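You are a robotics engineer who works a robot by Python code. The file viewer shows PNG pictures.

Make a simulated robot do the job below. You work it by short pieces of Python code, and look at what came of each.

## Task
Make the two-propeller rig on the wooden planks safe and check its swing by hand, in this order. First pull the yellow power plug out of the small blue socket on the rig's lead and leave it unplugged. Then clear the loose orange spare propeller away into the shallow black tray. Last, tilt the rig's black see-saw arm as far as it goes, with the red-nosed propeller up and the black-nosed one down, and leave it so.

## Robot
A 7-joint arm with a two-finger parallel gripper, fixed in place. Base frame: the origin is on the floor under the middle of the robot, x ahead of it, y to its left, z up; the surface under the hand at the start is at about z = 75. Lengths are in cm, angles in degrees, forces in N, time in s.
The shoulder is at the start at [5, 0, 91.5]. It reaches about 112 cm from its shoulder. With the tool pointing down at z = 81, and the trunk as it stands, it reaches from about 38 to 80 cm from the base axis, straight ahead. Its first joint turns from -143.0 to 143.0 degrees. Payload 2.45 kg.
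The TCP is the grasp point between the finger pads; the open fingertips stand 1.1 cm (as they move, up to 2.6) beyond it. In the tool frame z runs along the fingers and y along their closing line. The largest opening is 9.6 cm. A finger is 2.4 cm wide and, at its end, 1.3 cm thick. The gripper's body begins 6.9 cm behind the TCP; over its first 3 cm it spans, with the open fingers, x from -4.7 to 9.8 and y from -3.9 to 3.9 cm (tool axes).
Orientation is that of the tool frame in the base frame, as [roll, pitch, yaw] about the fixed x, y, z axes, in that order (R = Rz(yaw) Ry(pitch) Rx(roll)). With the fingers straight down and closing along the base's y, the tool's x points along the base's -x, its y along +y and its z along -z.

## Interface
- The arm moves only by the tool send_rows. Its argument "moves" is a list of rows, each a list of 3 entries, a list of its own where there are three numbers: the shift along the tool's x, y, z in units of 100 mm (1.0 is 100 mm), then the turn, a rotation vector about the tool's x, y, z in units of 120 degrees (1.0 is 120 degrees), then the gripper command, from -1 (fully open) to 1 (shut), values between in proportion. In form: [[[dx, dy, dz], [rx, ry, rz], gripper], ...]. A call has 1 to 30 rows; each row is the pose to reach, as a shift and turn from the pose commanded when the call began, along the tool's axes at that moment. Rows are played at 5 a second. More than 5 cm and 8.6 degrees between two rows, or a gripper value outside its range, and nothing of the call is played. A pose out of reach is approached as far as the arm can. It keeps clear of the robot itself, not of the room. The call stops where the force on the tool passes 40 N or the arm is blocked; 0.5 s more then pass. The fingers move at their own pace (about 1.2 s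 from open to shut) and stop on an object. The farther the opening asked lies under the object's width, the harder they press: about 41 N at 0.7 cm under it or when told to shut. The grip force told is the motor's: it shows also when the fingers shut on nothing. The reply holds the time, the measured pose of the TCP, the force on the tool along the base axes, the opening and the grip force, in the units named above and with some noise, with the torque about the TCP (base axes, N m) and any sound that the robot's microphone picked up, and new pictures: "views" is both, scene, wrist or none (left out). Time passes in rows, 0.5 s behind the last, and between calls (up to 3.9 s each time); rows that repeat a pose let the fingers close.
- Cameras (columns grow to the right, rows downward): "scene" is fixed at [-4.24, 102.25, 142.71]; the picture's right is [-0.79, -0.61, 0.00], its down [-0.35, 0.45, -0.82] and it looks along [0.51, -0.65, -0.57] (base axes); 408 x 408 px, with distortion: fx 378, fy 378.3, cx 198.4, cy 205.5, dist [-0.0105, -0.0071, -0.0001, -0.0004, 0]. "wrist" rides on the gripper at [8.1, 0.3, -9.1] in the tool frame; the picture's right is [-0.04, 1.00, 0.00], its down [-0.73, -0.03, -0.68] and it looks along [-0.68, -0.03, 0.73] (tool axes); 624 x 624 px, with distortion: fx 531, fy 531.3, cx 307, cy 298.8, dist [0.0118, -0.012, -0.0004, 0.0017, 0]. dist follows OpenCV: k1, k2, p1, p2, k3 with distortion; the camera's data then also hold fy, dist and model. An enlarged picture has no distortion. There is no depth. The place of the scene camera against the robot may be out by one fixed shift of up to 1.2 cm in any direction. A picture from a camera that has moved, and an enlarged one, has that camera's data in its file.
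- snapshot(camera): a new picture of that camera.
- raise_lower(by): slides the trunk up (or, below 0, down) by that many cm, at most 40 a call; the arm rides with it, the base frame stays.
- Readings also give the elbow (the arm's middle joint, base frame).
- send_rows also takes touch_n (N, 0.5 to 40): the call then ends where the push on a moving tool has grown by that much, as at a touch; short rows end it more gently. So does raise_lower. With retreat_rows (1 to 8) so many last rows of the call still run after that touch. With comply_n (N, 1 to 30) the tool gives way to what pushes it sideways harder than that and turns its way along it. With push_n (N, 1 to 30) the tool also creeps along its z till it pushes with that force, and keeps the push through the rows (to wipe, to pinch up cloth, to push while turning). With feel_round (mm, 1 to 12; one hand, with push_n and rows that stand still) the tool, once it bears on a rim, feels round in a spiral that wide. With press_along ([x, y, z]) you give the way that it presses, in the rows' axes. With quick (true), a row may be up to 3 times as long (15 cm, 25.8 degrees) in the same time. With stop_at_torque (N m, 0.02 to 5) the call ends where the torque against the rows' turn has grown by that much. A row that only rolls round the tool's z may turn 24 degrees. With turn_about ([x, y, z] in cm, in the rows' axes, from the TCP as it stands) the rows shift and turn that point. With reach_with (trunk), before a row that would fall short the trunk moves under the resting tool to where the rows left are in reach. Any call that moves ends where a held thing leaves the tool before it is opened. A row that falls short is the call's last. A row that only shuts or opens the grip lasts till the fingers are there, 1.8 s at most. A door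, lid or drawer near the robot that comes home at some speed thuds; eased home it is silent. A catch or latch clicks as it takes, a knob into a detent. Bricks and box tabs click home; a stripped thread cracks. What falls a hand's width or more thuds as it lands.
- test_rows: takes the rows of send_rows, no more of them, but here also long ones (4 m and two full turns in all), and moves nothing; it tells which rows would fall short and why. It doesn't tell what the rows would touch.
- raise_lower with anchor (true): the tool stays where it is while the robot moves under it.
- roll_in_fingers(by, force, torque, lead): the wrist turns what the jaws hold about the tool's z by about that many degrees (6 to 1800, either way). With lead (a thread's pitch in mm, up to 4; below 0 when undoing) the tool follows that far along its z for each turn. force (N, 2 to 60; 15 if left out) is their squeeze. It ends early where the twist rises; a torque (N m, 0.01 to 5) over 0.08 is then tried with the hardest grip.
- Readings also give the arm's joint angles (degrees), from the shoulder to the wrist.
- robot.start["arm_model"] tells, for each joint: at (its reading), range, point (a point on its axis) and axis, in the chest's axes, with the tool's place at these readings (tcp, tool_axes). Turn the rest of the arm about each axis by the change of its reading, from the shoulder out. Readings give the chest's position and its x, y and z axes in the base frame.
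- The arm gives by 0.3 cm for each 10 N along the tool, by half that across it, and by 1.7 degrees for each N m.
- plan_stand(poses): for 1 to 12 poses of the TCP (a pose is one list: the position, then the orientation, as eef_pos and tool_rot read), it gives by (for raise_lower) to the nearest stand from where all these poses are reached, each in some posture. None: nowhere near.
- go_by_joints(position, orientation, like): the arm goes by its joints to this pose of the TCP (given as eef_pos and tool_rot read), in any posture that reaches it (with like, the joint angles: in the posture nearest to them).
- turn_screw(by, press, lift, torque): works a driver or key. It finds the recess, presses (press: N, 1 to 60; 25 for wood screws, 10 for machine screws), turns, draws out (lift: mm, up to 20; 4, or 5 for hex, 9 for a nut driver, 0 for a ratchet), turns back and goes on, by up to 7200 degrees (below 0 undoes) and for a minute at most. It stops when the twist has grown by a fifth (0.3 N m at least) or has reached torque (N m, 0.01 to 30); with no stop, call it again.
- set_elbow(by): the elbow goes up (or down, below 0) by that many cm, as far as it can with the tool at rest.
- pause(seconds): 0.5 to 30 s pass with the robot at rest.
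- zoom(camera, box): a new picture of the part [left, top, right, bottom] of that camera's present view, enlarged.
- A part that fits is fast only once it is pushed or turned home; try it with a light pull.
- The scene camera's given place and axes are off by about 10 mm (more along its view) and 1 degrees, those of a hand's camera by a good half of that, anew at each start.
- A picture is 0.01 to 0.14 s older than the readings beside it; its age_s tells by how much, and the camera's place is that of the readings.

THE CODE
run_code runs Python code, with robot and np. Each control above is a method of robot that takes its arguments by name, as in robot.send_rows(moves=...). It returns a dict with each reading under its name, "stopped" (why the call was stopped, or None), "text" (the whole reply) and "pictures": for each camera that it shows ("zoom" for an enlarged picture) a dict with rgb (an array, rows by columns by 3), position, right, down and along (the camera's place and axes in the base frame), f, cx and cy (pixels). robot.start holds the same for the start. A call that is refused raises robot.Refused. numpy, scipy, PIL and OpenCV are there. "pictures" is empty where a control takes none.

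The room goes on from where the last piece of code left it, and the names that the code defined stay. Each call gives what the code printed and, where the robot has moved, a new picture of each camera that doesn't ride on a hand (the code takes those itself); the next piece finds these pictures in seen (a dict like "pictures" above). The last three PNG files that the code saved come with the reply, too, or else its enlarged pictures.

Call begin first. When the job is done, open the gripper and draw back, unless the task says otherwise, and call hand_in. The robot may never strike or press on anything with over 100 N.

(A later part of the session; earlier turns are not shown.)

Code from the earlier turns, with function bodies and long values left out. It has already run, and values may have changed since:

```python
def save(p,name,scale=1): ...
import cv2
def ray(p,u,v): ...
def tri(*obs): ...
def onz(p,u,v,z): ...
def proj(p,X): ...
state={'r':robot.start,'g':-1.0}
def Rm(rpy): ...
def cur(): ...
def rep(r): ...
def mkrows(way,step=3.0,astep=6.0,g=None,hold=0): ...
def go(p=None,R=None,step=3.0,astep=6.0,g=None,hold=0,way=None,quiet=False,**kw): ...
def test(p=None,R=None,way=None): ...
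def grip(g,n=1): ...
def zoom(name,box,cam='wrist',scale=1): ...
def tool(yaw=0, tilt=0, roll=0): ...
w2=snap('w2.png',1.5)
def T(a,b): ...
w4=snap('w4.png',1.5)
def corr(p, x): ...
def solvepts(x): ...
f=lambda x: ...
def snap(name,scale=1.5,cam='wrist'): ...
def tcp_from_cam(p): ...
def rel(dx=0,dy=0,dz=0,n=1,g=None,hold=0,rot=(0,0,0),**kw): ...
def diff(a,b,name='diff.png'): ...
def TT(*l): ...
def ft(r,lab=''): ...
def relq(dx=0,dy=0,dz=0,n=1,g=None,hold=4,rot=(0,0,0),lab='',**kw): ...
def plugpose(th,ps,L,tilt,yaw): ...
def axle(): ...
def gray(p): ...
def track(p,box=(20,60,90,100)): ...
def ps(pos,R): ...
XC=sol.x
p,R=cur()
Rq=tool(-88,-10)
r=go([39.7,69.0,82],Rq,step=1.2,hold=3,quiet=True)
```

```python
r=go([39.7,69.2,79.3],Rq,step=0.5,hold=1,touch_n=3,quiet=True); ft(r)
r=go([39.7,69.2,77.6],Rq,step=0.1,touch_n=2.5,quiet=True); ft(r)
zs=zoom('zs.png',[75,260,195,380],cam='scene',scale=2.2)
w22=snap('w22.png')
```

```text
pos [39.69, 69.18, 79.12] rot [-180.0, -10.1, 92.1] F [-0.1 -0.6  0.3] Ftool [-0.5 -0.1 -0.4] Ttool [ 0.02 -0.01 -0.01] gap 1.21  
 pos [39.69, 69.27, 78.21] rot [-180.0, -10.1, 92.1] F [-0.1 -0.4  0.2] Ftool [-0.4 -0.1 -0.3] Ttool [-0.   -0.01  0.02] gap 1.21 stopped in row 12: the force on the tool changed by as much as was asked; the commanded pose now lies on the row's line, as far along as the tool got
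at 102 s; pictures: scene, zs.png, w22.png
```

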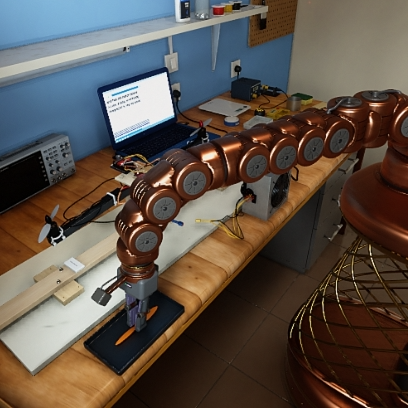

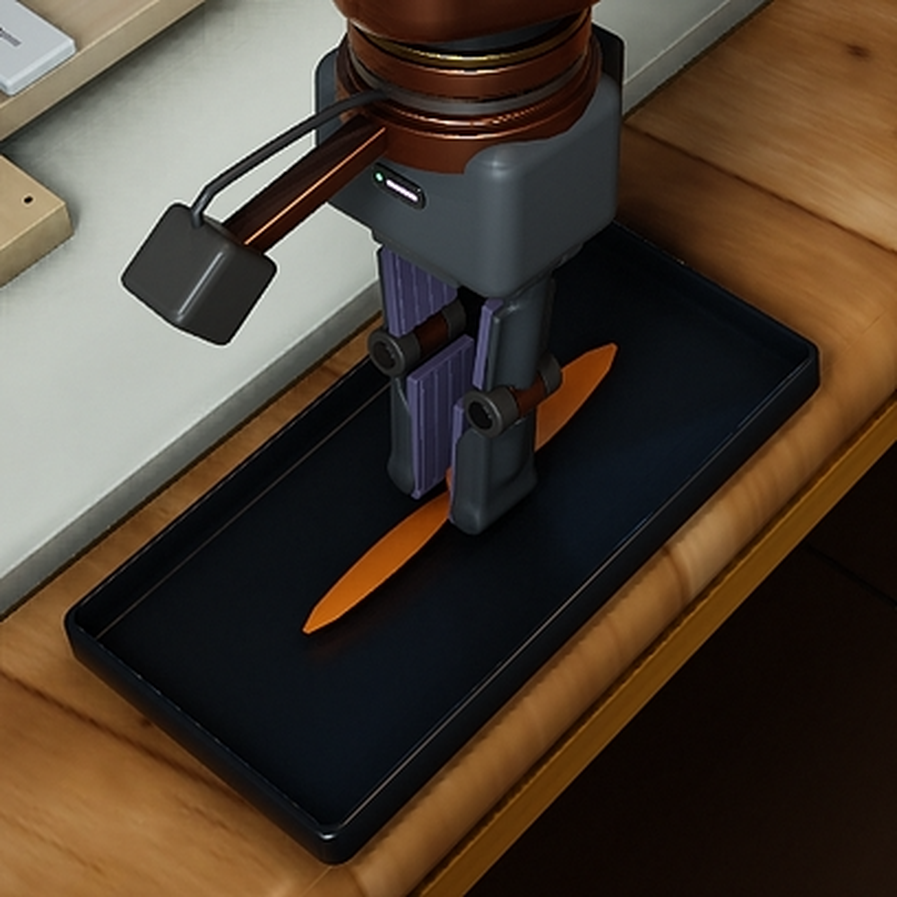

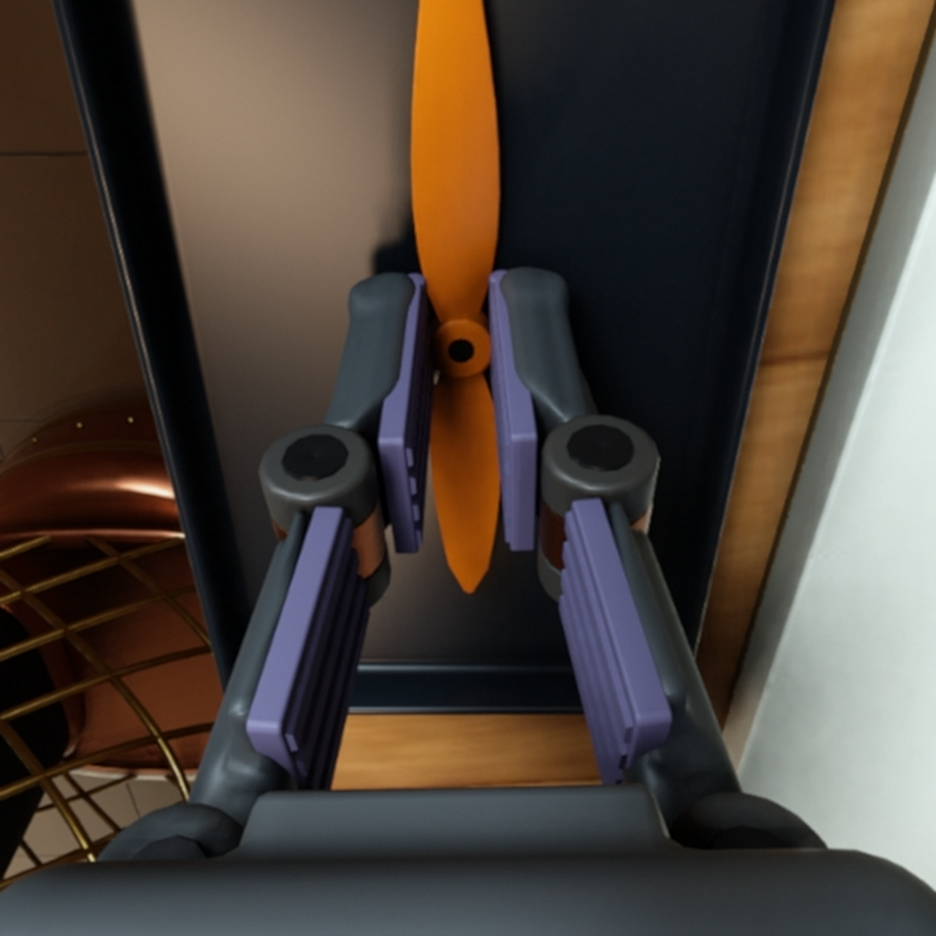

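```python
grip(0.66,2); grip(0.4,2)
p,R=cur()
r=go(way=[(p+np.array([0,0,4]),R),([40,67,92],tool(-80,-18))],step=1.5,hold=2,quiet=True); ft(r)
w23=snap('w23.png')
r=go(way=[([40,63,102],tool(-40,-5)),([44,62,108],tool(10,10))],hold=3,g=-1)
w24=snap('w24.png')
zs=zoom('zs.png',[20,120,260,360],cam='scene',scale=2.2)
```

```text
t 102.9 pos [39.74, 69.24, 78.23] rot [-180.0, -10.1, 92.1] F [-0.7, -0.2, -0.1] T [0.01, -0.01, 0.02] gap 1.55 gf 0.1 stop None
    mean force: [-0.03, -0.18, 0.31]
    joint angles: [-48.3, 30.8, -8.9, -0.4, 3.7, 26.8, 153.8]
    elbow: [31.28, 43.89, 108.17]
    joints allow a turn about the tool's z of: [20.0, -320.0]
t 103.7 pos [39.85, 69.22, 78.22] rot [-180.0, -10.1, 92.1] F [0.2, -0.6, 0.2] T [0.04, 0.03, 0.01] gap 2.87 gf 0.1 stop None
    mean force: [-0.34, 0.07, 0.15]
    joint angles: [-48.4, 30.9, -8.9, -0.6, 3.6, 26.9, 153.8]
    elbow: [31.08, 43.69, 107.83]
    joints allow a turn about the tool's z of: [20.0, -320.0]
 pos [39.83, 67.07, 92.08] rot [180.0, -17.7, 99.5] F [-0.1 -0.1  0.1] Ftool [-0.1 -0.1 -0.1] Ttool [ 0.01  0.01 -0.04] gap 2.87  
t 109.1 pos [39.86, 62.91, 101.27] rot [179.9, -5.8, 137.4] F [0.4, -0.3, 0.0] T [0.01, 0.02, -0.01] gap 9.53 gf 0.0 stop None
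    joint angles: [-57.7, 25.7, -0.4, -3.7, 6.5, 38.7, 103.9]
    elbow: [31.0, 41.51, 122.84]
    out of reach, approached as far as the arm can: row 8 (row 8: joint 6 at its end (1 is at the shoulder); short by 0.8 cm and 3.0 degrees)
    joints allow a turn about the tool's z of: [70.0, -280.0]
at 109 s; pictures: scene, w23.png, w24.png, zs.png
```

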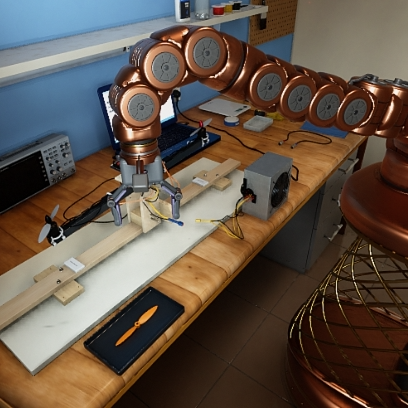

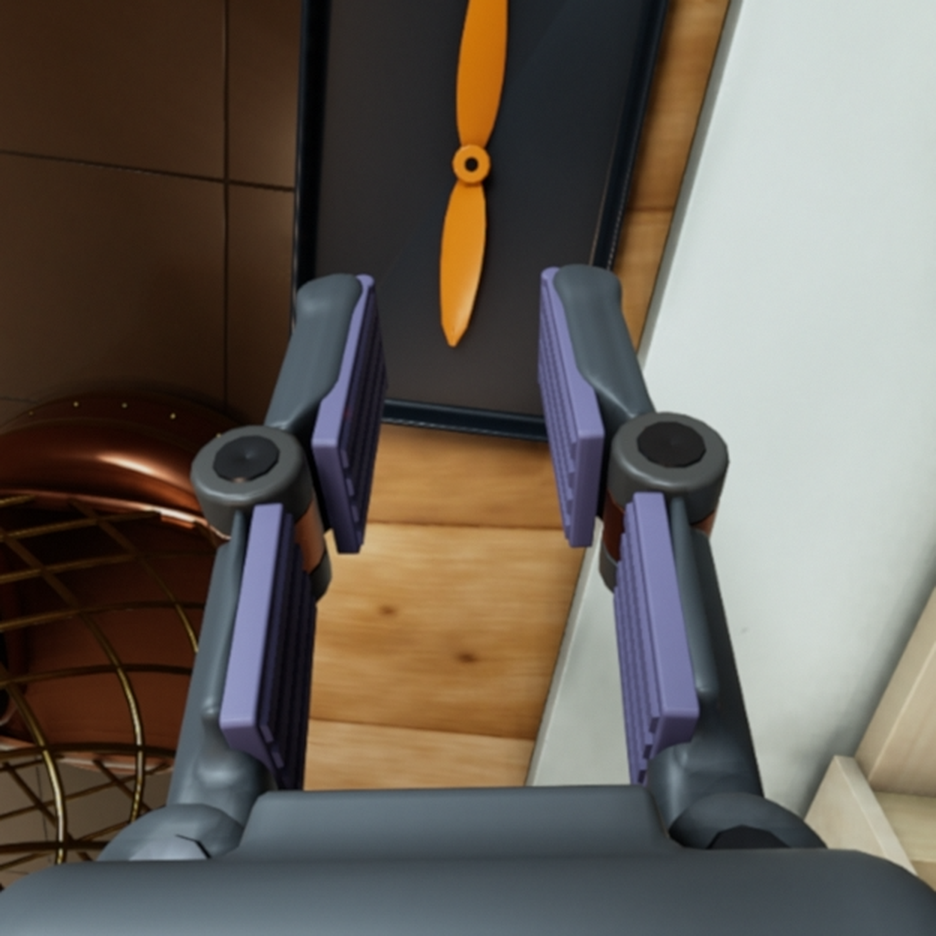

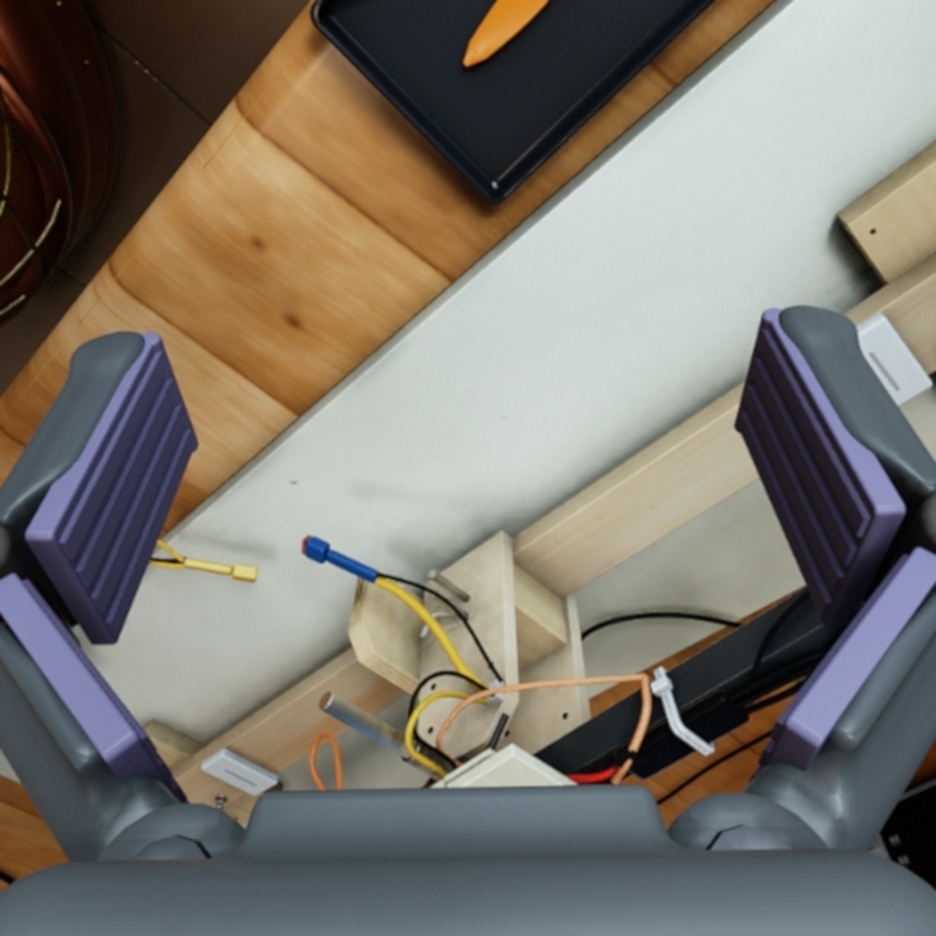

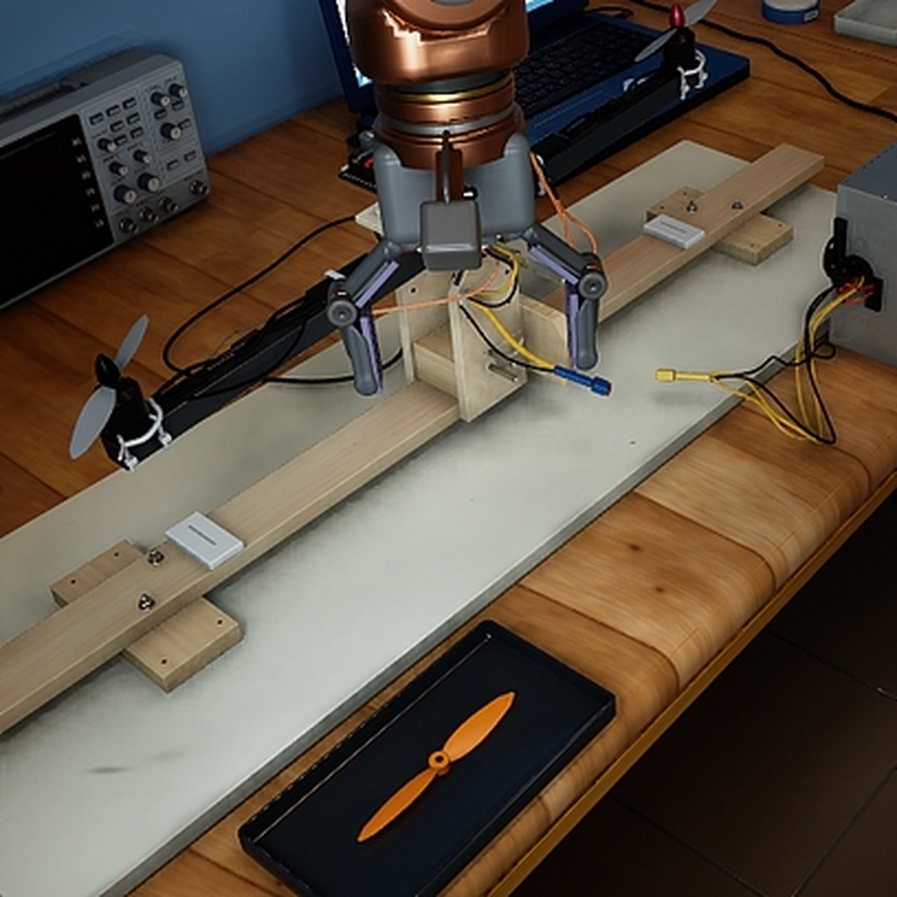

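```python
test(way=[([41,58,102],tool(-10,5)),([45,57,102],tool(20,20))])
r=go(way=[([41,58,102],tool(-10,5)),([45,57,102],tool(20,20))],hold=3)
w25=snap('w25.png')
r=go([43,62,93],tool(10,40),hold=3)
w26=snap('w26.png')
```

```text
every row is in reach
t 112.5 pos [44.95, 57.04, 101.79] rot [179.8, 19.9, -159.7] F [-0.7, 0.5, 0.5] T [-0.03, -0.01, -0.01] gap 9.53 gf 0.0 stop None
    mean force: [0.29, 0.12, -0.2]
    joint angles: [-43.9, 15.7, -11.6, 12.1, 2.3, 22.4, 42.5]
    elbow: [25.1, 35.28, 132.7]
    joints allow a turn about the tool's z of: [130.0, -210.0]
t 114.1 pos [43.2, 62.0, 93.14] rot [179.9, 40.2, -169.9] F [0.5, 0.1, 0.8] T [-0.02, 0.0, -0.02] gap 9.53 gf 0.0 stop None
    mean force: [0.15, 0.32, -0.02]
    joint angles: [-36.5, 18.5, -26.2, 11.2, -14.4, 19.2, 82.6]
    elbow: [18.83, 39.82, 122.32]
    joints allow a turn about the tool's z of: [90.0, -260.0]
at 114 s; pictures: scene, w25.png, w26.png
```

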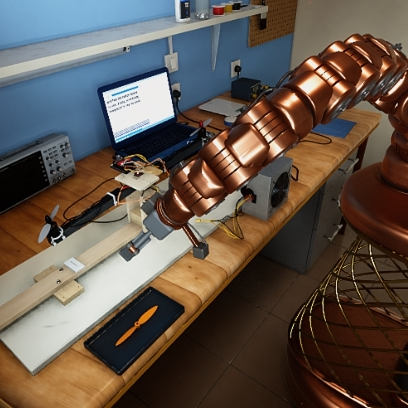

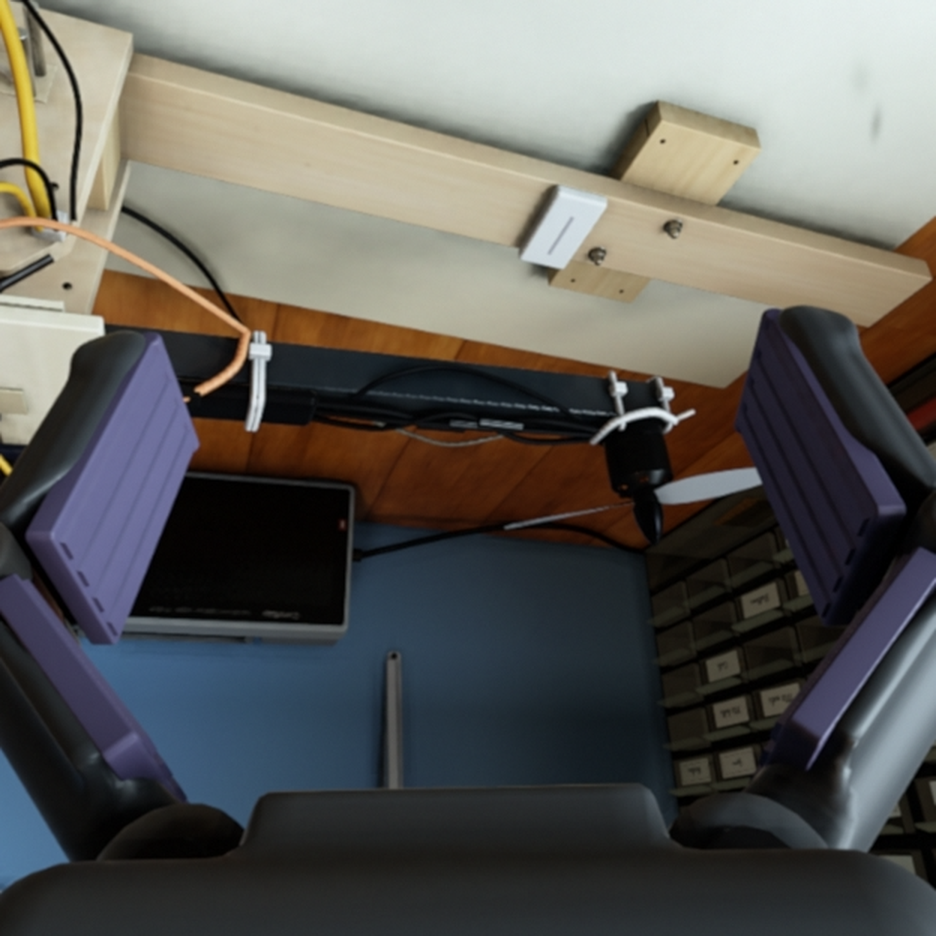

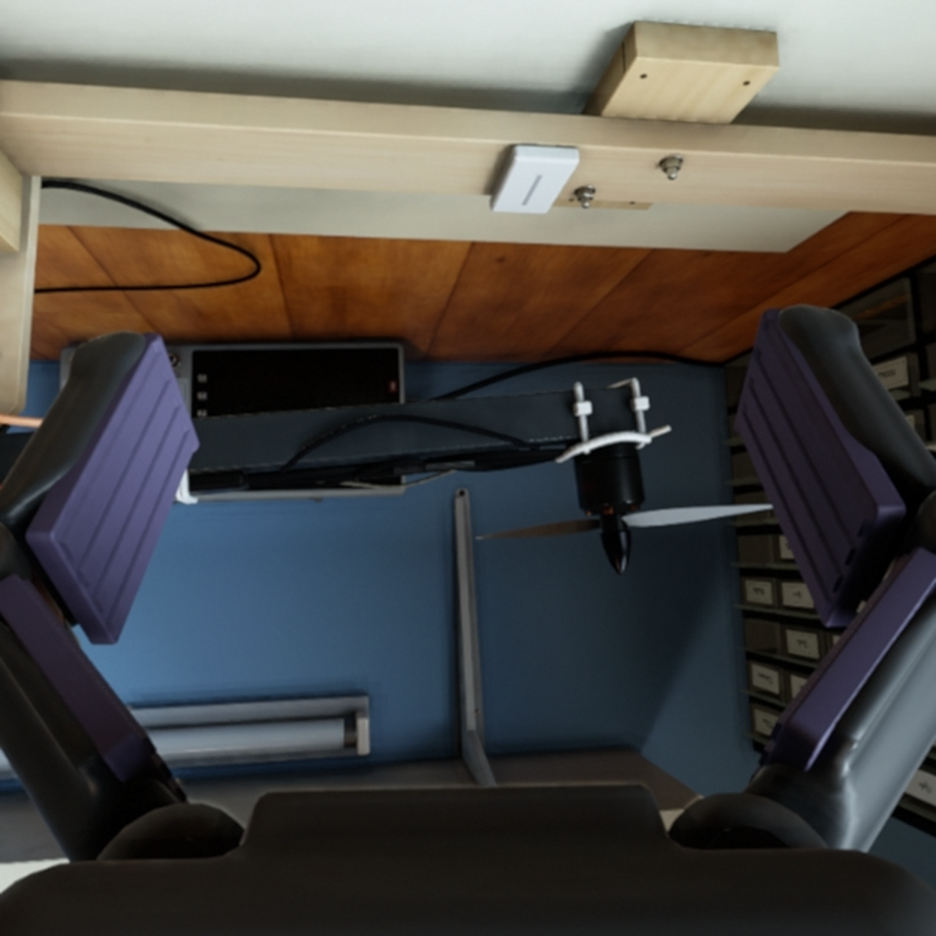

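```python
print('nose',TT((w25,655,543),(w26,620,574)))
print('blade tip',TT((w25,505,527),(w26,476,538)))
print('tie1 knot',TT((w25,619,388),(w26,583,408)),'tie2',TT((w25,667,393),(w26,641,403)))
print('tie1 bottom',TT((w25,613,372),(w26,578,384)),'tie2 bottom',TT((w25,659,378),(w26,635,380)))
print('mid tie knot',TT((w25,260,352),(w24,661,688)),TT((w25,260,352),(w2,779,705),(w4,530,690)))
print('mid tie far top',TT((w25,252,429),(w24,710,750)))
print('pad corners',TT((w25,558,188),(w26,515,150)),TT((w25,607,201),(w26,579,153)),TT((w25,562,269),(w26,547,212)),TT((w25,521,258),(w26,492,210)))
print('bolts',TT((w25,674,231),(w26,672,171)),TT((w25,598,258),(w26,585,199)))
zd=zoom('zd.png',[100,200,480,400],scale=1.6)
ze=zoom('ze.png',[25,160,145,280],cam='scene',scale=2.2)
```

```text
nose (array([62.1 , 71.46, 96.44]), [0.08, 0.08])
blade tip (array([66.01, 66.19, 94.75]), [0.1, 0.1])
tie1 knot (array([60.79, 69.88, 89.77]), [0.09, 0.09]) tie2 (array([60.86, 72.34, 89.59]), [0.1, 0.1])
tie1 bottom (array([61.1 , 69.83, 88.74]), [0.11, 0.11]) tie2 bottom (array([61.24, 72.3 , 88.56]), [0.11, 0.11])
mid tie knot (array([60.28, 54.43, 91.2 ]), [0.06, 0.06]) (array([60.22, 54.44, 91.28]), [0.09, 0.1, 0.18])
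mid tie far top (array([62.88, 54.55, 93.04]), [0.01, 0.01])
pad corners (array([59.82, 67.33, 79.49]), [0.09, 0.09]) (array([59.96, 70.01, 79.45]), [0.1, 0.1]) (array([65.03, 69.9 , 79.71]), [0.05, 0.05]) (array([64.57, 67.25, 79.91]), [0.11, 0.11])
bolts (array([60.68, 74.21, 79.7 ]), [0.06, 0.06]) (array([63.69, 71.37, 79.66]), [0.09, 0.09])
at 114 s; pictures: zd.png, ze.png
```

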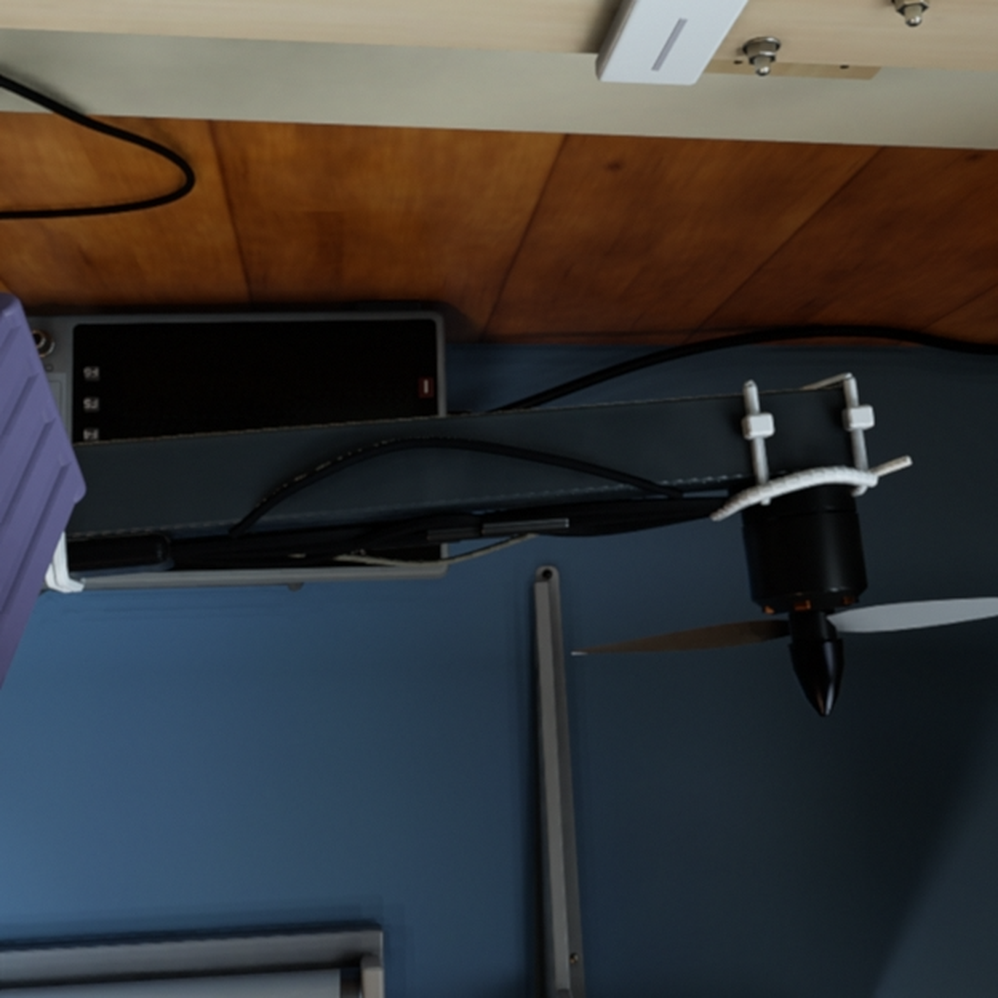

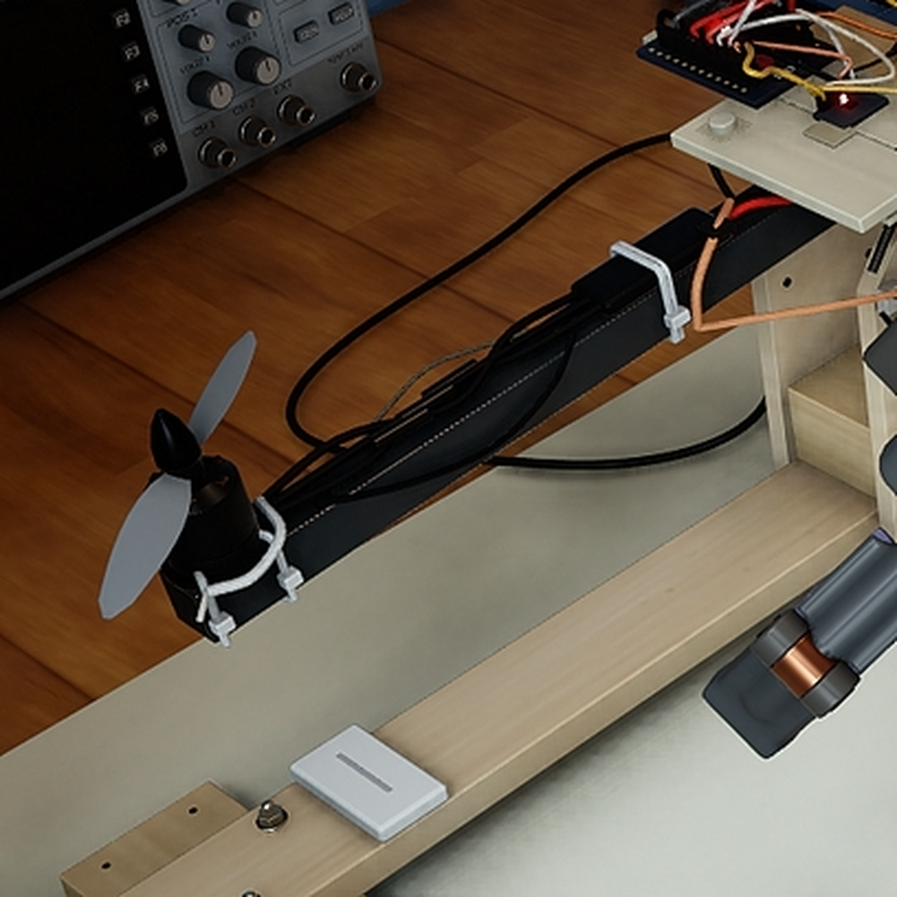

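```python
Rs=tool(25,25); tipoff=np.array([0.9,0,2.5]); B2=np.array([-0.12,0.2,-0.1])
def tip2tcp(t): return np.array(t,float)-Rs.apply(tipoff)-B2
print(tip2tcp([61.6,60.6,95]),tip2tcp([61.6,59.6,85]))
way=[([47,58,100],tool(20,30)),(tip2tcp([61.6,60.6,98]),Rs),(tip2tcp([61.6,60.6,94.5]),Rs)]
test(way=way+[(tip2tcp([61.6,59.6,85]),Rs)])
```

```text
[61.50169887 60.29820451 97.7461259 ] [61.50169887 59.29820451 87.7461259 ]
would fall short: row 5 (row 5: the arm can't take that pose from this posture; short by 0.6 cm and 0.0 degrees; another posture of the arm reaches the last pose; with reach_with the robot looks for a place from which the rows are in reach)
at 114 s; pictures: scene
```

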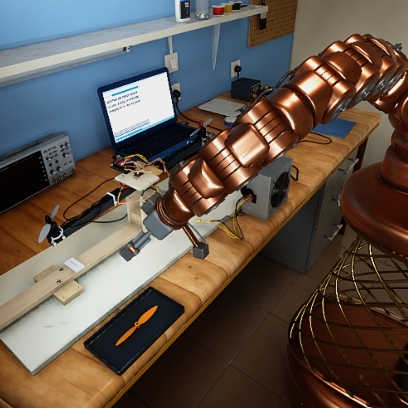

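```python
for yaw,tl in [(25,32),(35,30),(35,35),(25,40)]:
    Rs=tool(yaw,tl)
    way=[([47,58,100],tool(20,32)),(tip2tcp([61.6,60.4,97]),Rs),(tip2tcp([61.6,60.4,94.5]),Rs)]
    print(yaw,tl); test(way=way+[(tip2tcp([61.6,59.4,85]),Rs)])
```

```text
25 32
every row is in reach
35 30
every row is in reach
35 35
every row is in reach
25 40
every row is in reach
at 114 s; pictures: scene
```

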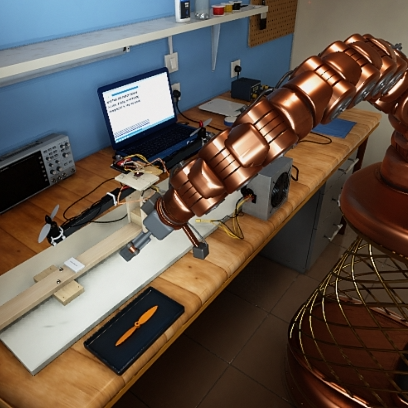

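```python
Rs=tool(25,34)
r=go(way=[([47,59,100],tool(20,34)),(tip2tcp([61.6,60.6,97.5]),Rs),(tip2tcp([61.6,60.6,95]),Rs)],step=2,g=0.95,hold=3)
w27=snap('w27.png')
zs=zoom('zs.png',[25,130,175,280],cam='scene',scale=2.2)
c=corr(w27,XC)
for X in ([61.6,60.6,95],[61.7,60.6,91.6],[60.65,60.6,91.6],[62.75,60.6,91.6],[60.25,54.44,91.25],[60.79,69.88,89.77]): print(X,proj(c,X)*1.5)
```

```text
t 117.8 pos [61.18, 60.11, 97.72] rot [180.0, 33.8, -155.2] F [0.1, 0.3, -0.2] T [0.01, 0.01, -0.02] gap 0.25 gf 0.0 stop None
    mean force: [-0.13, 0.24, -0.19]
    joint angles: [-35.8, 22.2, -11.2, 6.4, -10.9, 19.4, 37.4]
    elbow: [34.58, 35.87, 123.35]
    joints allow a turn about the tool's z of: [150.0, -210.0]
[61.6, 60.6, 95] [453.3 281.7]
[61.7, 60.6, 91.6] [446.85 118.5 ]
[60.65, 60.6, 91.6] [468.45  83.25]
[62.75, 60.6, 91.6] [427.65 149.7 ]
[60.25, 54.44, 91.25] [ 90.6 -54.6]
[60.79, 69.88, 89.77] [836.85 112.95]
at 118 s; pictures: scene, w27.png, zs.png
```

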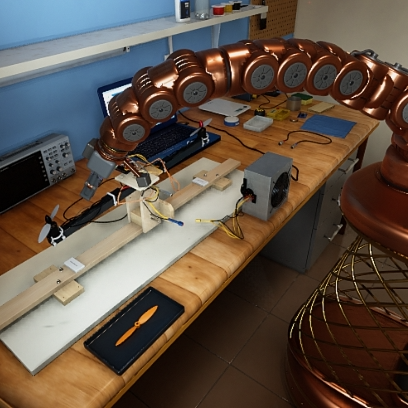

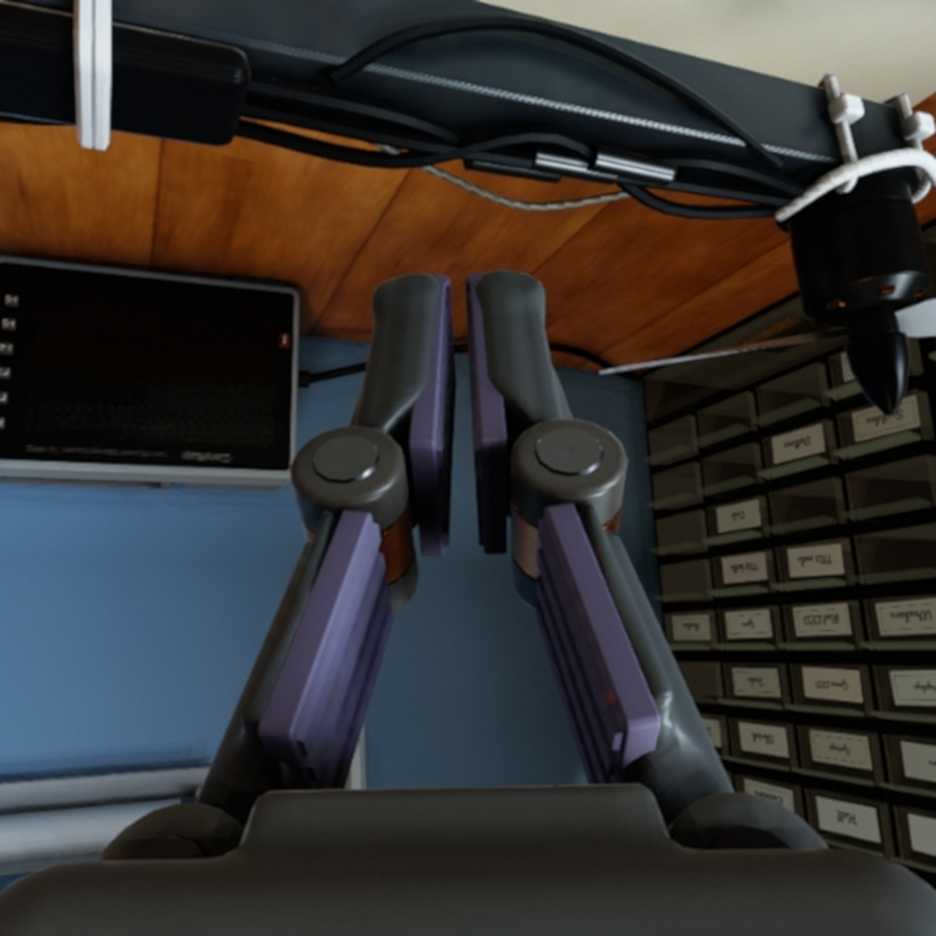

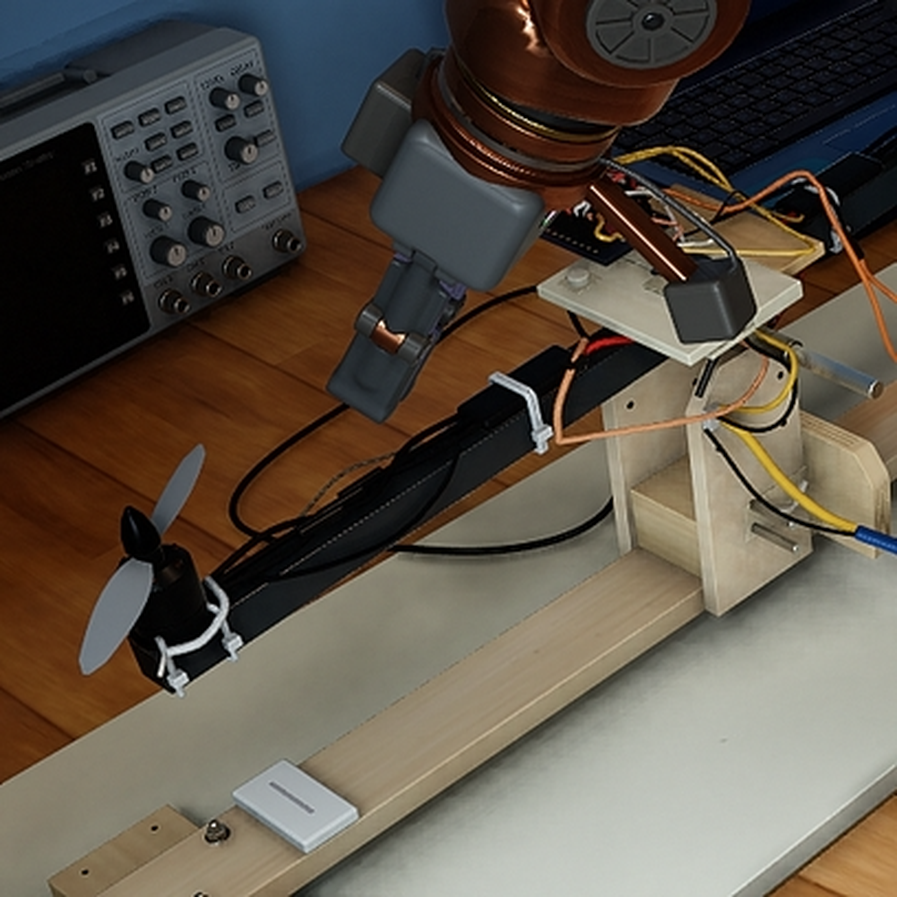

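```python
r=go(tip2tcp([61.7,60.6,92.8]),Rs,step=0.4,touch_n=4,quiet=True); ft(r)
r=go(tip2tcp([61.7,60.4,89.8]),Rs,step=0.15,hold=3,touch_n=5,quiet=True); ft(r)
w28=snap('w28.png')
zs=zoom('zs.png',[25,130,175,280],cam='scene',scale=2.2)
```

```text
pos [61.2, 60.14, 95.32] rot [179.9, 34.2, -155.3] F [-0.3  0.7  0.2] Ftool [-0.1  0.8 -0.2] Ttool [0.01 0.03 0.  ] gap 0.25  
 pos [61.2, 59.92, 92.61] rot [179.9, 34.1, -154.7] F [0.2 0.1 0.2] Ftool [-0.3  0.  -0. ] Ttool [ 0.01 -0.    0.02] gap 0.25
at 125 s; pictures: scene, w28.png, zs.png
```

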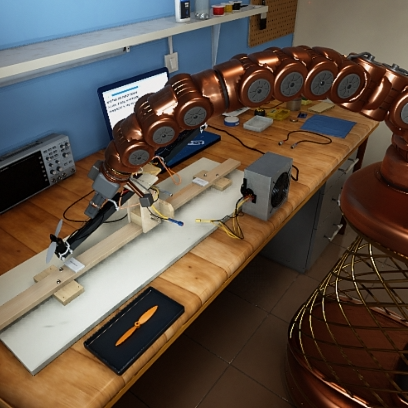

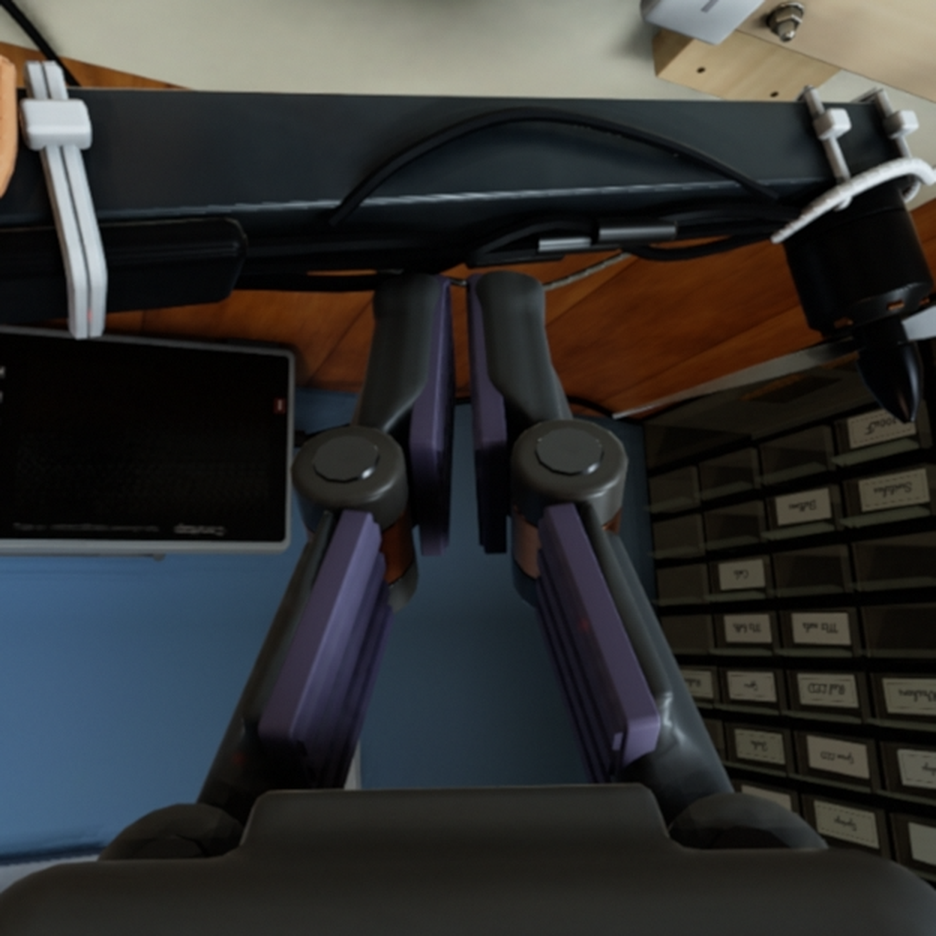

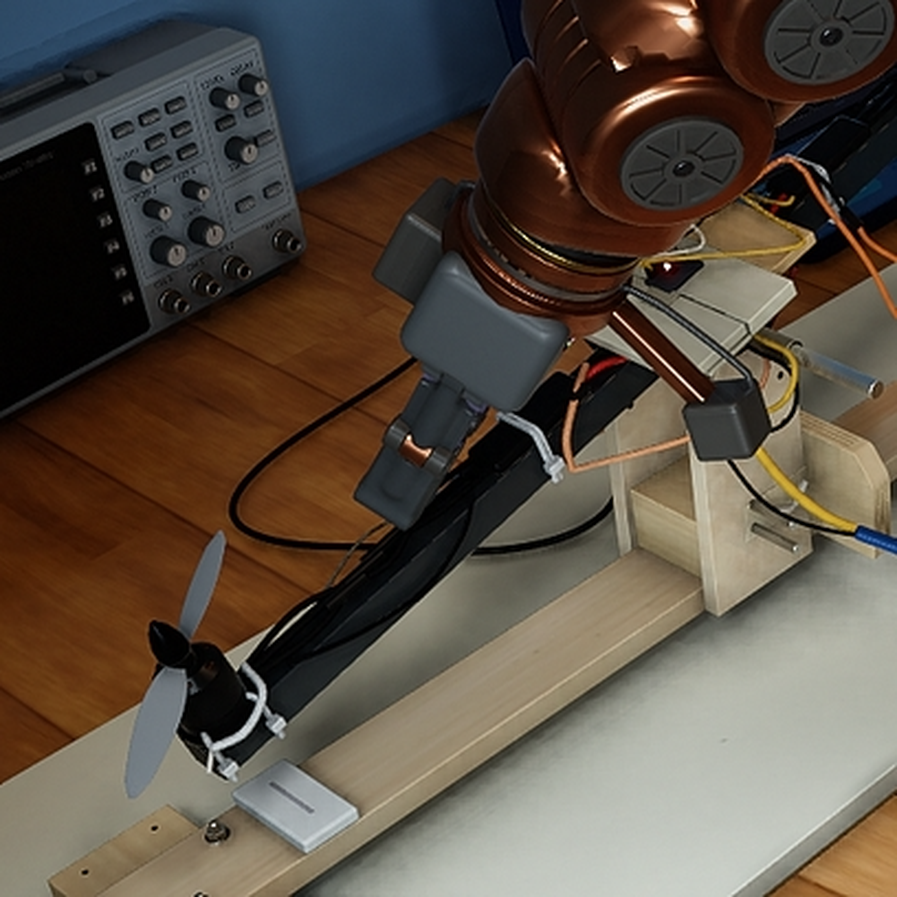

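```python
r=go(tip2tcp([61.7,59.5,86.3]),Rs,step=0.12,touch_n=3,quiet=True); ft(r)
r=robot.pause(seconds=1); state['r']=r; ft(r)
w29=snap('w29.png')
zs=zoom('zs.png',[30,215,110,295],cam='scene',scale=2.2)
```

```text
Traceback (most recent call last):
  File "code41", line 1, in <module>
    r=go(tip2tcp([61.7,59.5,86.3]),Rs,step=0.12,touch_n=3,quiet=True); ft(r)
  File "code3", line 27, in go
    r=robot.send_rows(moves=rows,views='none',**kw); state['r']=r
Refused: the rows must be a list of 1 to 30 entries
at 125 s; pictures: none, as the robot has not moved
```

```python
r=go(tip2tcp([61.7,59.5,86.3]),Rs,step=0.135,touch_n=3,quiet=True); ft(r)
r=robot.pause(seconds=1); state['r']=r; ft(r)
w29=snap('w29.png')
zs=zoom('zs.png',[30,215,110,295],cam='scene',scale=2.2)
```

```text
pos [61.28, 59.45, 90.49] rot [179.9, 33.7, -154.6] F [-1.  -0.1  0.2] Ftool [ 0.7  0.3 -0.7] Ttool [-0.    0.   -0.02] gap 0.25 stopped in row 19: the force on the tool changed by as much as was asked; the commanded pose now lies on the row's line, as far along as the tool got 
 pos [61.29, 59.45, 90.49] rot [179.9, 33.7, -154.6] F [-0.4  0.1  0.8] Ftool [-0.2  0.3 -0.9] Ttool [0.01 0.02 0.03] gap 0.25
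at 130 s; pictures: scene, w29.png, zs.png
```

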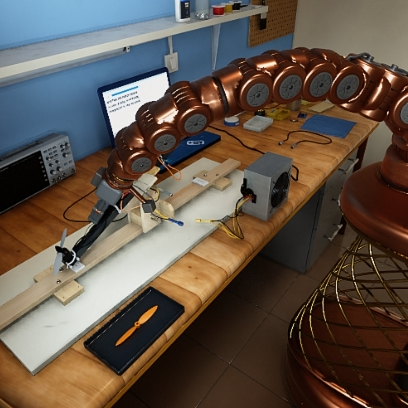

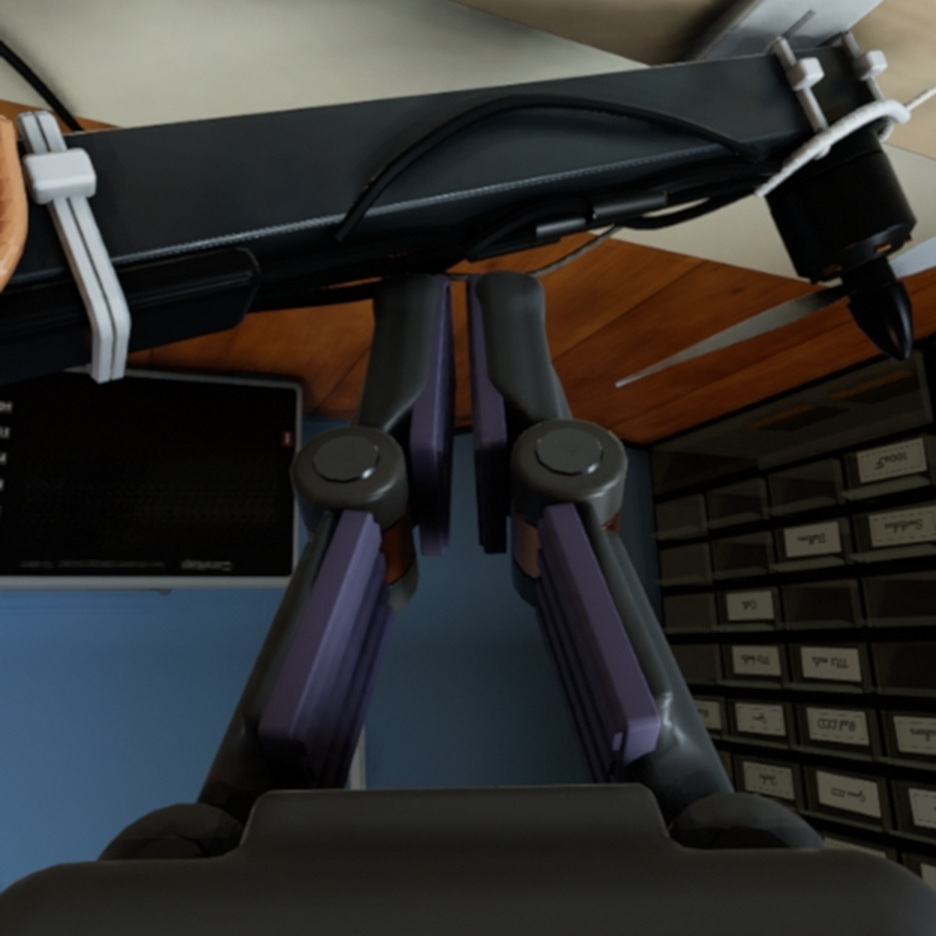

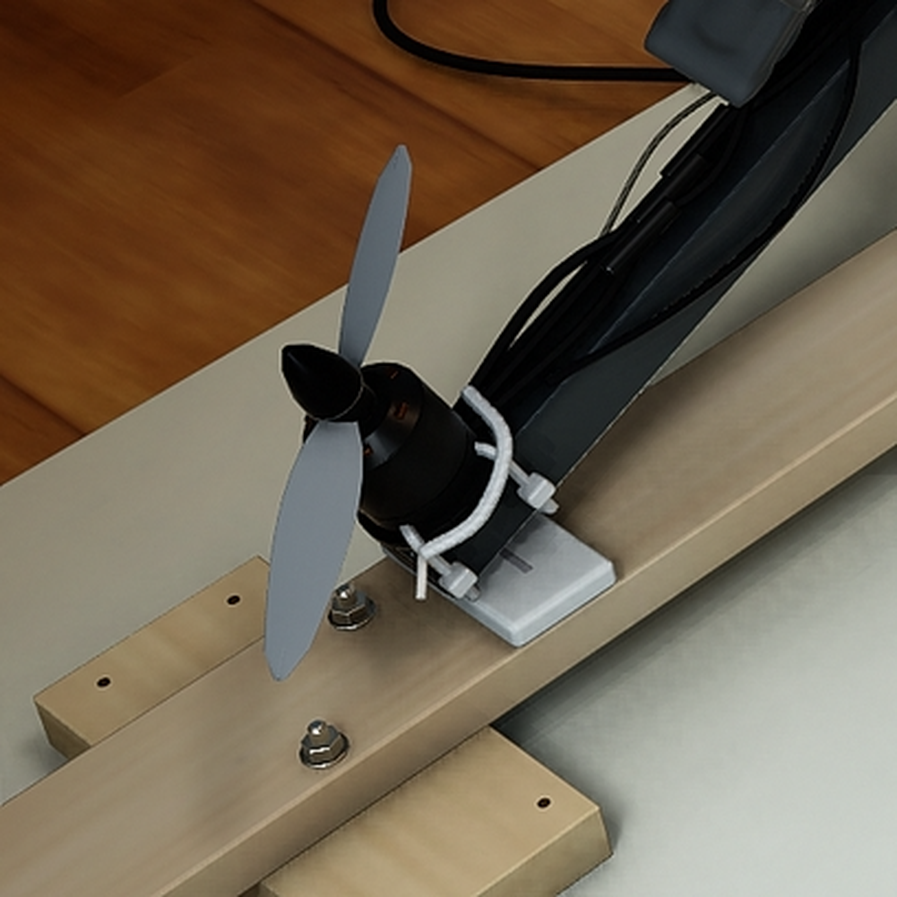

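```python
zA=zs
p,R=cur()
r=go(p+np.array([0,0,-0.15]),R,step=0.05,hold=4,quiet=True); ft(r)
zB=zoom('zB.png',[30,215,110,295],cam='scene',scale=2.2)
p,R=cur()
r=go(p+np.array([0,0.1,1.0]),R,step=0.1,hold=1,quiet=True); ft(r)
p,R=cur()
r=go(p+np.array([-1,0,6]),R,step=1,hold=1,quiet=True); ft(r)
r=robot.pause(seconds=4); state['r']=r
zC=zoom('zC.png',[30,215,110,295],cam='scene',scale=2.2)
def shift(a,b,box):
    l,t,r_,b_=box; m=cv2.matchTemplate(gray(b),gray(a)[t:b_,l:r_],cv2.TM_CCOEFF_NORMED); _,mx,_,loc=cv2.minMaxLoc(m); return (loc[0]-l,loc[1]-t,round(mx,2))
for q in (zB,zC): print('motor',shift(zA,q,(120,150,240,250)),'foot',shift(zA,q,(130,320,280,400)))
```

```text
pos [61.3, 59.48, 90.46] rot [179.9, 33.7, -154.6] F [-1.3 -0.2  3. ] Ftool [-0.6  0.4 -3.2] Ttool [ 0.04 -0.01 -0.  ] gap 0.25  
 pos [61.14, 59.41, 91.54] rot [179.9, 33.7, -154.6] F [ 0.2 -0.3  0.8] Ftool [-0.5 -0.4 -0.6] Ttool [-0.03  0.01 -0.02] gap 0.25  
 pos [60.39, 59.64, 97.51] rot [179.9, 33.7, -154.6] F [-0.2  0.1  0. ] Ftool [ 0.1  0.2 -0.1] Ttool [-0.01 -0.02  0.01] gap 0.25  
motor (0, 0, 1.0) foot (0, 0, 1.0)
motor (0, 0, 1.0) foot (0, 0, 1.0)
at 140 s; pictures: scene, zB.png, zC.png
```

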